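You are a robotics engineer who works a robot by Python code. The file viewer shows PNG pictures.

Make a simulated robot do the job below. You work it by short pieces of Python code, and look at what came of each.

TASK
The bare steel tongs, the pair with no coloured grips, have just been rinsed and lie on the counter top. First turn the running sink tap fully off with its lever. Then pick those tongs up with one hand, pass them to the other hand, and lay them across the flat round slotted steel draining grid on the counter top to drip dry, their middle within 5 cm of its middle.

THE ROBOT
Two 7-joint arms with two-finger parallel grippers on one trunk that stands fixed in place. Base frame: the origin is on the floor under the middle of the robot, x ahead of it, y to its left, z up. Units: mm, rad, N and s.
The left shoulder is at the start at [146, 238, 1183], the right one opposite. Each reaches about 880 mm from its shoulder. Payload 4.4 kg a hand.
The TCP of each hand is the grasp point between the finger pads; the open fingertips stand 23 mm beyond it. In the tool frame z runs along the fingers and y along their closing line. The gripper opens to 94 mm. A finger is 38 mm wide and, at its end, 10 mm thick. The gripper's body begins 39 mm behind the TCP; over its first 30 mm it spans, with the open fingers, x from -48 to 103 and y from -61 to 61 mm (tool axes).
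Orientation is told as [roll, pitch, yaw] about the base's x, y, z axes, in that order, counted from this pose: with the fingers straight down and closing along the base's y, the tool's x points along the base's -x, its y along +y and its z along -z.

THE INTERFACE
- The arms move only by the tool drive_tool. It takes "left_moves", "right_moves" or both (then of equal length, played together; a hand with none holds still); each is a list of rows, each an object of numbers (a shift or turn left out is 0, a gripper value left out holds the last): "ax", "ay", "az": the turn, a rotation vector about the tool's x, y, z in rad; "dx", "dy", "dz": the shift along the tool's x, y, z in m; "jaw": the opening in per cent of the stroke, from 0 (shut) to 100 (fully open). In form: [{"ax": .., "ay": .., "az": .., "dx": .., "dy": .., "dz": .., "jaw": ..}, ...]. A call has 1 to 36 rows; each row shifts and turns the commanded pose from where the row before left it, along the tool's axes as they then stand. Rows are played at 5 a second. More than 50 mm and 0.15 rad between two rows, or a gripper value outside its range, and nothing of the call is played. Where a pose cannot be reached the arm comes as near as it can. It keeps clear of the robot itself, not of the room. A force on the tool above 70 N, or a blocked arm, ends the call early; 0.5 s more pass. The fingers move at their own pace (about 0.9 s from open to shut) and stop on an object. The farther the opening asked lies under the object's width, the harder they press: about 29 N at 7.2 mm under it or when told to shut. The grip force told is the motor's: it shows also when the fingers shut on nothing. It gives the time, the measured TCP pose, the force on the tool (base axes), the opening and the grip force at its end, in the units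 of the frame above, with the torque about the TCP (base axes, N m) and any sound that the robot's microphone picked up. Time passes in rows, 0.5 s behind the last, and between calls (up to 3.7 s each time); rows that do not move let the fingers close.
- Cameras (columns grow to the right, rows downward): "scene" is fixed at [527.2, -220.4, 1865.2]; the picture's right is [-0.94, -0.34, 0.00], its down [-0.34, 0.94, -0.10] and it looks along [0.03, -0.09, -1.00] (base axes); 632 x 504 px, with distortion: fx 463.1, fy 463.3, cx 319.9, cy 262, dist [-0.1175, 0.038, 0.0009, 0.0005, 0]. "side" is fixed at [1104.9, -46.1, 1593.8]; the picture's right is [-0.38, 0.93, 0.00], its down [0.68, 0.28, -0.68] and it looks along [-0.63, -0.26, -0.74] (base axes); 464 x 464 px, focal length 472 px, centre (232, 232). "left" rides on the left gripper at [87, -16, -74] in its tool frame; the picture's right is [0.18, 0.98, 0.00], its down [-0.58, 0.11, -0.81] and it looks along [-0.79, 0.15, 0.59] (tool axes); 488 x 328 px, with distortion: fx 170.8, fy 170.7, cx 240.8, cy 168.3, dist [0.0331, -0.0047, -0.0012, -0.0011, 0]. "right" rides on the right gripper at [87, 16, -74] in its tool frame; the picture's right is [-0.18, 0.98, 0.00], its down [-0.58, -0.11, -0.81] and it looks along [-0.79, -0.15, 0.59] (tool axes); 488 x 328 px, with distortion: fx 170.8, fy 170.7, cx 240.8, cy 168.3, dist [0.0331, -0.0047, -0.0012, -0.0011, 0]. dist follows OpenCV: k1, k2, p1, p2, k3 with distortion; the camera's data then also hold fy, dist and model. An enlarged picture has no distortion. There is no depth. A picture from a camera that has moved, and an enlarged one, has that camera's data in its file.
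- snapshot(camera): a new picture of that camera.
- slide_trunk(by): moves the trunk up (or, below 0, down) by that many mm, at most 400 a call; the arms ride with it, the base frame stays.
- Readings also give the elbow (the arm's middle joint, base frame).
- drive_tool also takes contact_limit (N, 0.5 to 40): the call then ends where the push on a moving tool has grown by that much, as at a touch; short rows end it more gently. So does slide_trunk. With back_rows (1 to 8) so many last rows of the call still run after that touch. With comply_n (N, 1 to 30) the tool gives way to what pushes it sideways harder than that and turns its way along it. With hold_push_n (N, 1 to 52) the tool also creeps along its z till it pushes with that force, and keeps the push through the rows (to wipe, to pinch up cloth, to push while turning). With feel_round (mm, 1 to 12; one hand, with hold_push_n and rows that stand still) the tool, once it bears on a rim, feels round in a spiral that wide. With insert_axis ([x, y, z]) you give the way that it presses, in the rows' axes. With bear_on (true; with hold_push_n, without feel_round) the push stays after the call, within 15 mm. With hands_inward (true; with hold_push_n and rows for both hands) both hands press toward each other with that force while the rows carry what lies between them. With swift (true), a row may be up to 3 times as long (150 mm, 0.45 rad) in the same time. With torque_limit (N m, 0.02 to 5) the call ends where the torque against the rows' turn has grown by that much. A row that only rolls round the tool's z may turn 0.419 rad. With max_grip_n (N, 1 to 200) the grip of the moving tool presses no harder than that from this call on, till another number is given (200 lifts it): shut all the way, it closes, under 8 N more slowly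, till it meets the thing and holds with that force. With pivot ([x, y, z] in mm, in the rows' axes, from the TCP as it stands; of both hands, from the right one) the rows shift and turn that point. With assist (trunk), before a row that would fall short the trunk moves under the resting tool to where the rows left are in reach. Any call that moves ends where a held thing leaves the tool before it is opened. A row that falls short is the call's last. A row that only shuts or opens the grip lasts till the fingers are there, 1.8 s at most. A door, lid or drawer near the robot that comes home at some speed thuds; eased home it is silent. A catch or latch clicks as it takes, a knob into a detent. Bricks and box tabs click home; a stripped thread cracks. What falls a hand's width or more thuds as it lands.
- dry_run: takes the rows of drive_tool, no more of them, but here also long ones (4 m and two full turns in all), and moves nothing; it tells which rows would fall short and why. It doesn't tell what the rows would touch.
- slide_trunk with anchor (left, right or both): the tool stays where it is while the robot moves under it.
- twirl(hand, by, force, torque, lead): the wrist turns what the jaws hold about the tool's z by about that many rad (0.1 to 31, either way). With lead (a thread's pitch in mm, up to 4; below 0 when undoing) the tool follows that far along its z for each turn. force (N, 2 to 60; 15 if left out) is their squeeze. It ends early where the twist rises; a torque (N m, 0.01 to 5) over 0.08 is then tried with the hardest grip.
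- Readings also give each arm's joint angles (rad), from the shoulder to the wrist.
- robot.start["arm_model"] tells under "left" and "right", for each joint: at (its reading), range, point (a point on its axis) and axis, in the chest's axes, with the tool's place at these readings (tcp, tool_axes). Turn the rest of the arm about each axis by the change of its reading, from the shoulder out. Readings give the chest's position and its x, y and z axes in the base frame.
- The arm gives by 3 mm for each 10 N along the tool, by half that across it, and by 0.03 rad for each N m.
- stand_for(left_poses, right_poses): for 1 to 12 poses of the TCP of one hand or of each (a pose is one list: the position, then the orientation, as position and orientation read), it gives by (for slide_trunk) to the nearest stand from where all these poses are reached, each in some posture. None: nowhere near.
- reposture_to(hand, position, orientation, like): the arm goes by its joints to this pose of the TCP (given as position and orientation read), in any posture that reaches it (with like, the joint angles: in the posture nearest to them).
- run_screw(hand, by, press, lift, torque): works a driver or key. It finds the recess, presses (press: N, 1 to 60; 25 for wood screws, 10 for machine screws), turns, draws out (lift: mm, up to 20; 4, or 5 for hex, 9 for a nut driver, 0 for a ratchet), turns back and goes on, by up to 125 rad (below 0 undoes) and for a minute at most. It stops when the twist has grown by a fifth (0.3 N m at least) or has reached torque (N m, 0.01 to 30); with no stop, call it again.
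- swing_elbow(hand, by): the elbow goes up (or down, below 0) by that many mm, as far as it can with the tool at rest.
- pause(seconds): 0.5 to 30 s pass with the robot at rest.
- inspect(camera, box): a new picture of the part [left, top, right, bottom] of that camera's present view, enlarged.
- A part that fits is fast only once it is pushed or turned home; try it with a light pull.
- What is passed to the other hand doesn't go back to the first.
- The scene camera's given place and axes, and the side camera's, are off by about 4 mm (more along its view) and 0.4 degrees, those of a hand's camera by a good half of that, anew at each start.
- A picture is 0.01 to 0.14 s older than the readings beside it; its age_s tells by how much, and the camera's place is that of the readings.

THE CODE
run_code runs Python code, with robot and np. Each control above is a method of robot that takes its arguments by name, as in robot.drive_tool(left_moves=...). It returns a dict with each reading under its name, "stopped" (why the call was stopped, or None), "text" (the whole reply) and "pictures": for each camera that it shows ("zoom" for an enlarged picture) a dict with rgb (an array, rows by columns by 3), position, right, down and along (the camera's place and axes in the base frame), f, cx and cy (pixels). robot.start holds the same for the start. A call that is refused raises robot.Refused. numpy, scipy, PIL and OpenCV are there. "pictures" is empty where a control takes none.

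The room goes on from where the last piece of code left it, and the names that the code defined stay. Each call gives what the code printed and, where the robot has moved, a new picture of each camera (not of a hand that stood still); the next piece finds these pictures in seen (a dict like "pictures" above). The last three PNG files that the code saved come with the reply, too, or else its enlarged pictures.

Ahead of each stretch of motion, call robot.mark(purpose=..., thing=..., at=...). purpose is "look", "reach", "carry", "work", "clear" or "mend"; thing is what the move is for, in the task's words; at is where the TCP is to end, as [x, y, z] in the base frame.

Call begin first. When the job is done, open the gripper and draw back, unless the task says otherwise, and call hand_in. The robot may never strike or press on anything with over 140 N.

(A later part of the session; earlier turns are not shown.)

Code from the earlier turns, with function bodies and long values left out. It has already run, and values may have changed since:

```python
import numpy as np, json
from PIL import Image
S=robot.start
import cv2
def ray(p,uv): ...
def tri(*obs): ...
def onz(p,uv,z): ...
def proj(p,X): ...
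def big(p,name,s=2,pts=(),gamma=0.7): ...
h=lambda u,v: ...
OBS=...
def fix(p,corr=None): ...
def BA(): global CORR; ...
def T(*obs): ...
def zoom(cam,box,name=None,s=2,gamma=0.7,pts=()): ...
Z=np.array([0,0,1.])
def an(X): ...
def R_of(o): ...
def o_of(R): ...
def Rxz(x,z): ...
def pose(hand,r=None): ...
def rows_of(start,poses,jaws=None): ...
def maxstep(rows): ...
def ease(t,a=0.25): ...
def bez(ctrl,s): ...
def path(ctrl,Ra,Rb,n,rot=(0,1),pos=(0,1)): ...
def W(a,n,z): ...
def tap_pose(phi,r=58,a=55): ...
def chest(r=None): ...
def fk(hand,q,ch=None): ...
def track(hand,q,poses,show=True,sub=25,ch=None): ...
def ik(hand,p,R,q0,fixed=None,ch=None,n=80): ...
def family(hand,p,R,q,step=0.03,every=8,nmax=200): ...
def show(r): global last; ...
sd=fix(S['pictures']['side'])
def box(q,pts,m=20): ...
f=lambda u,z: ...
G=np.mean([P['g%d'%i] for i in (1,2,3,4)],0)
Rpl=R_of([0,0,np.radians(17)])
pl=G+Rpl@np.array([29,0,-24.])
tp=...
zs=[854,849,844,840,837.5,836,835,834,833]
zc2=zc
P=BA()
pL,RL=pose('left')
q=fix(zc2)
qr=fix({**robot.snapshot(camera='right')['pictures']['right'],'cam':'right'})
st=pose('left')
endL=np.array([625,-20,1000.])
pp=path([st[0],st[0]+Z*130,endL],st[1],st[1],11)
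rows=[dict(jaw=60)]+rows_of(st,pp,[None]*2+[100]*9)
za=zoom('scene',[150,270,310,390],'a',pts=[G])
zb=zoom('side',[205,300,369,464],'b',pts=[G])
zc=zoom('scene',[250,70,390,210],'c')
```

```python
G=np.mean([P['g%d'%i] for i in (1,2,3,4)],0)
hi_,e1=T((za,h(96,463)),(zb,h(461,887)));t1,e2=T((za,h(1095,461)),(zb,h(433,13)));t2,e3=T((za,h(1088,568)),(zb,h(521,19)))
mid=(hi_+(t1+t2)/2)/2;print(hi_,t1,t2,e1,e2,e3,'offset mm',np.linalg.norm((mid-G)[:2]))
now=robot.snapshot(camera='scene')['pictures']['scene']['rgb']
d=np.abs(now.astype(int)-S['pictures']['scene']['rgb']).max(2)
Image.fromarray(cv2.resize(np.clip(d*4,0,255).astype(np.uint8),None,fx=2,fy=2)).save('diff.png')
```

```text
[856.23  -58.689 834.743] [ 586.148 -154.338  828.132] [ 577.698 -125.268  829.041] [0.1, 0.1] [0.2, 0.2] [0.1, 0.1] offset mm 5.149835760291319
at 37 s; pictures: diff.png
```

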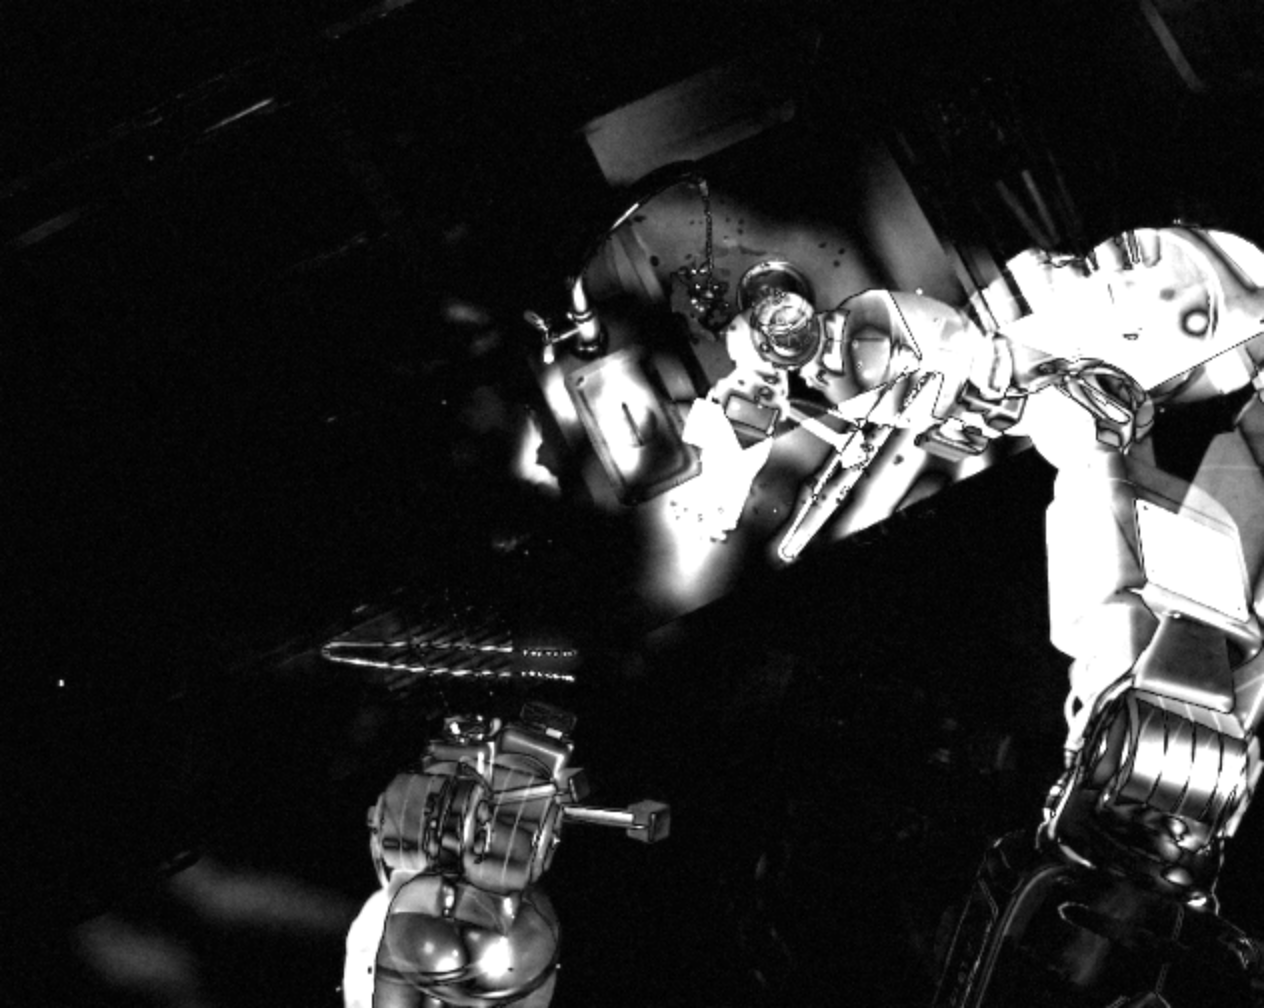

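Request:
hand_in()

```text
Handed in.
```

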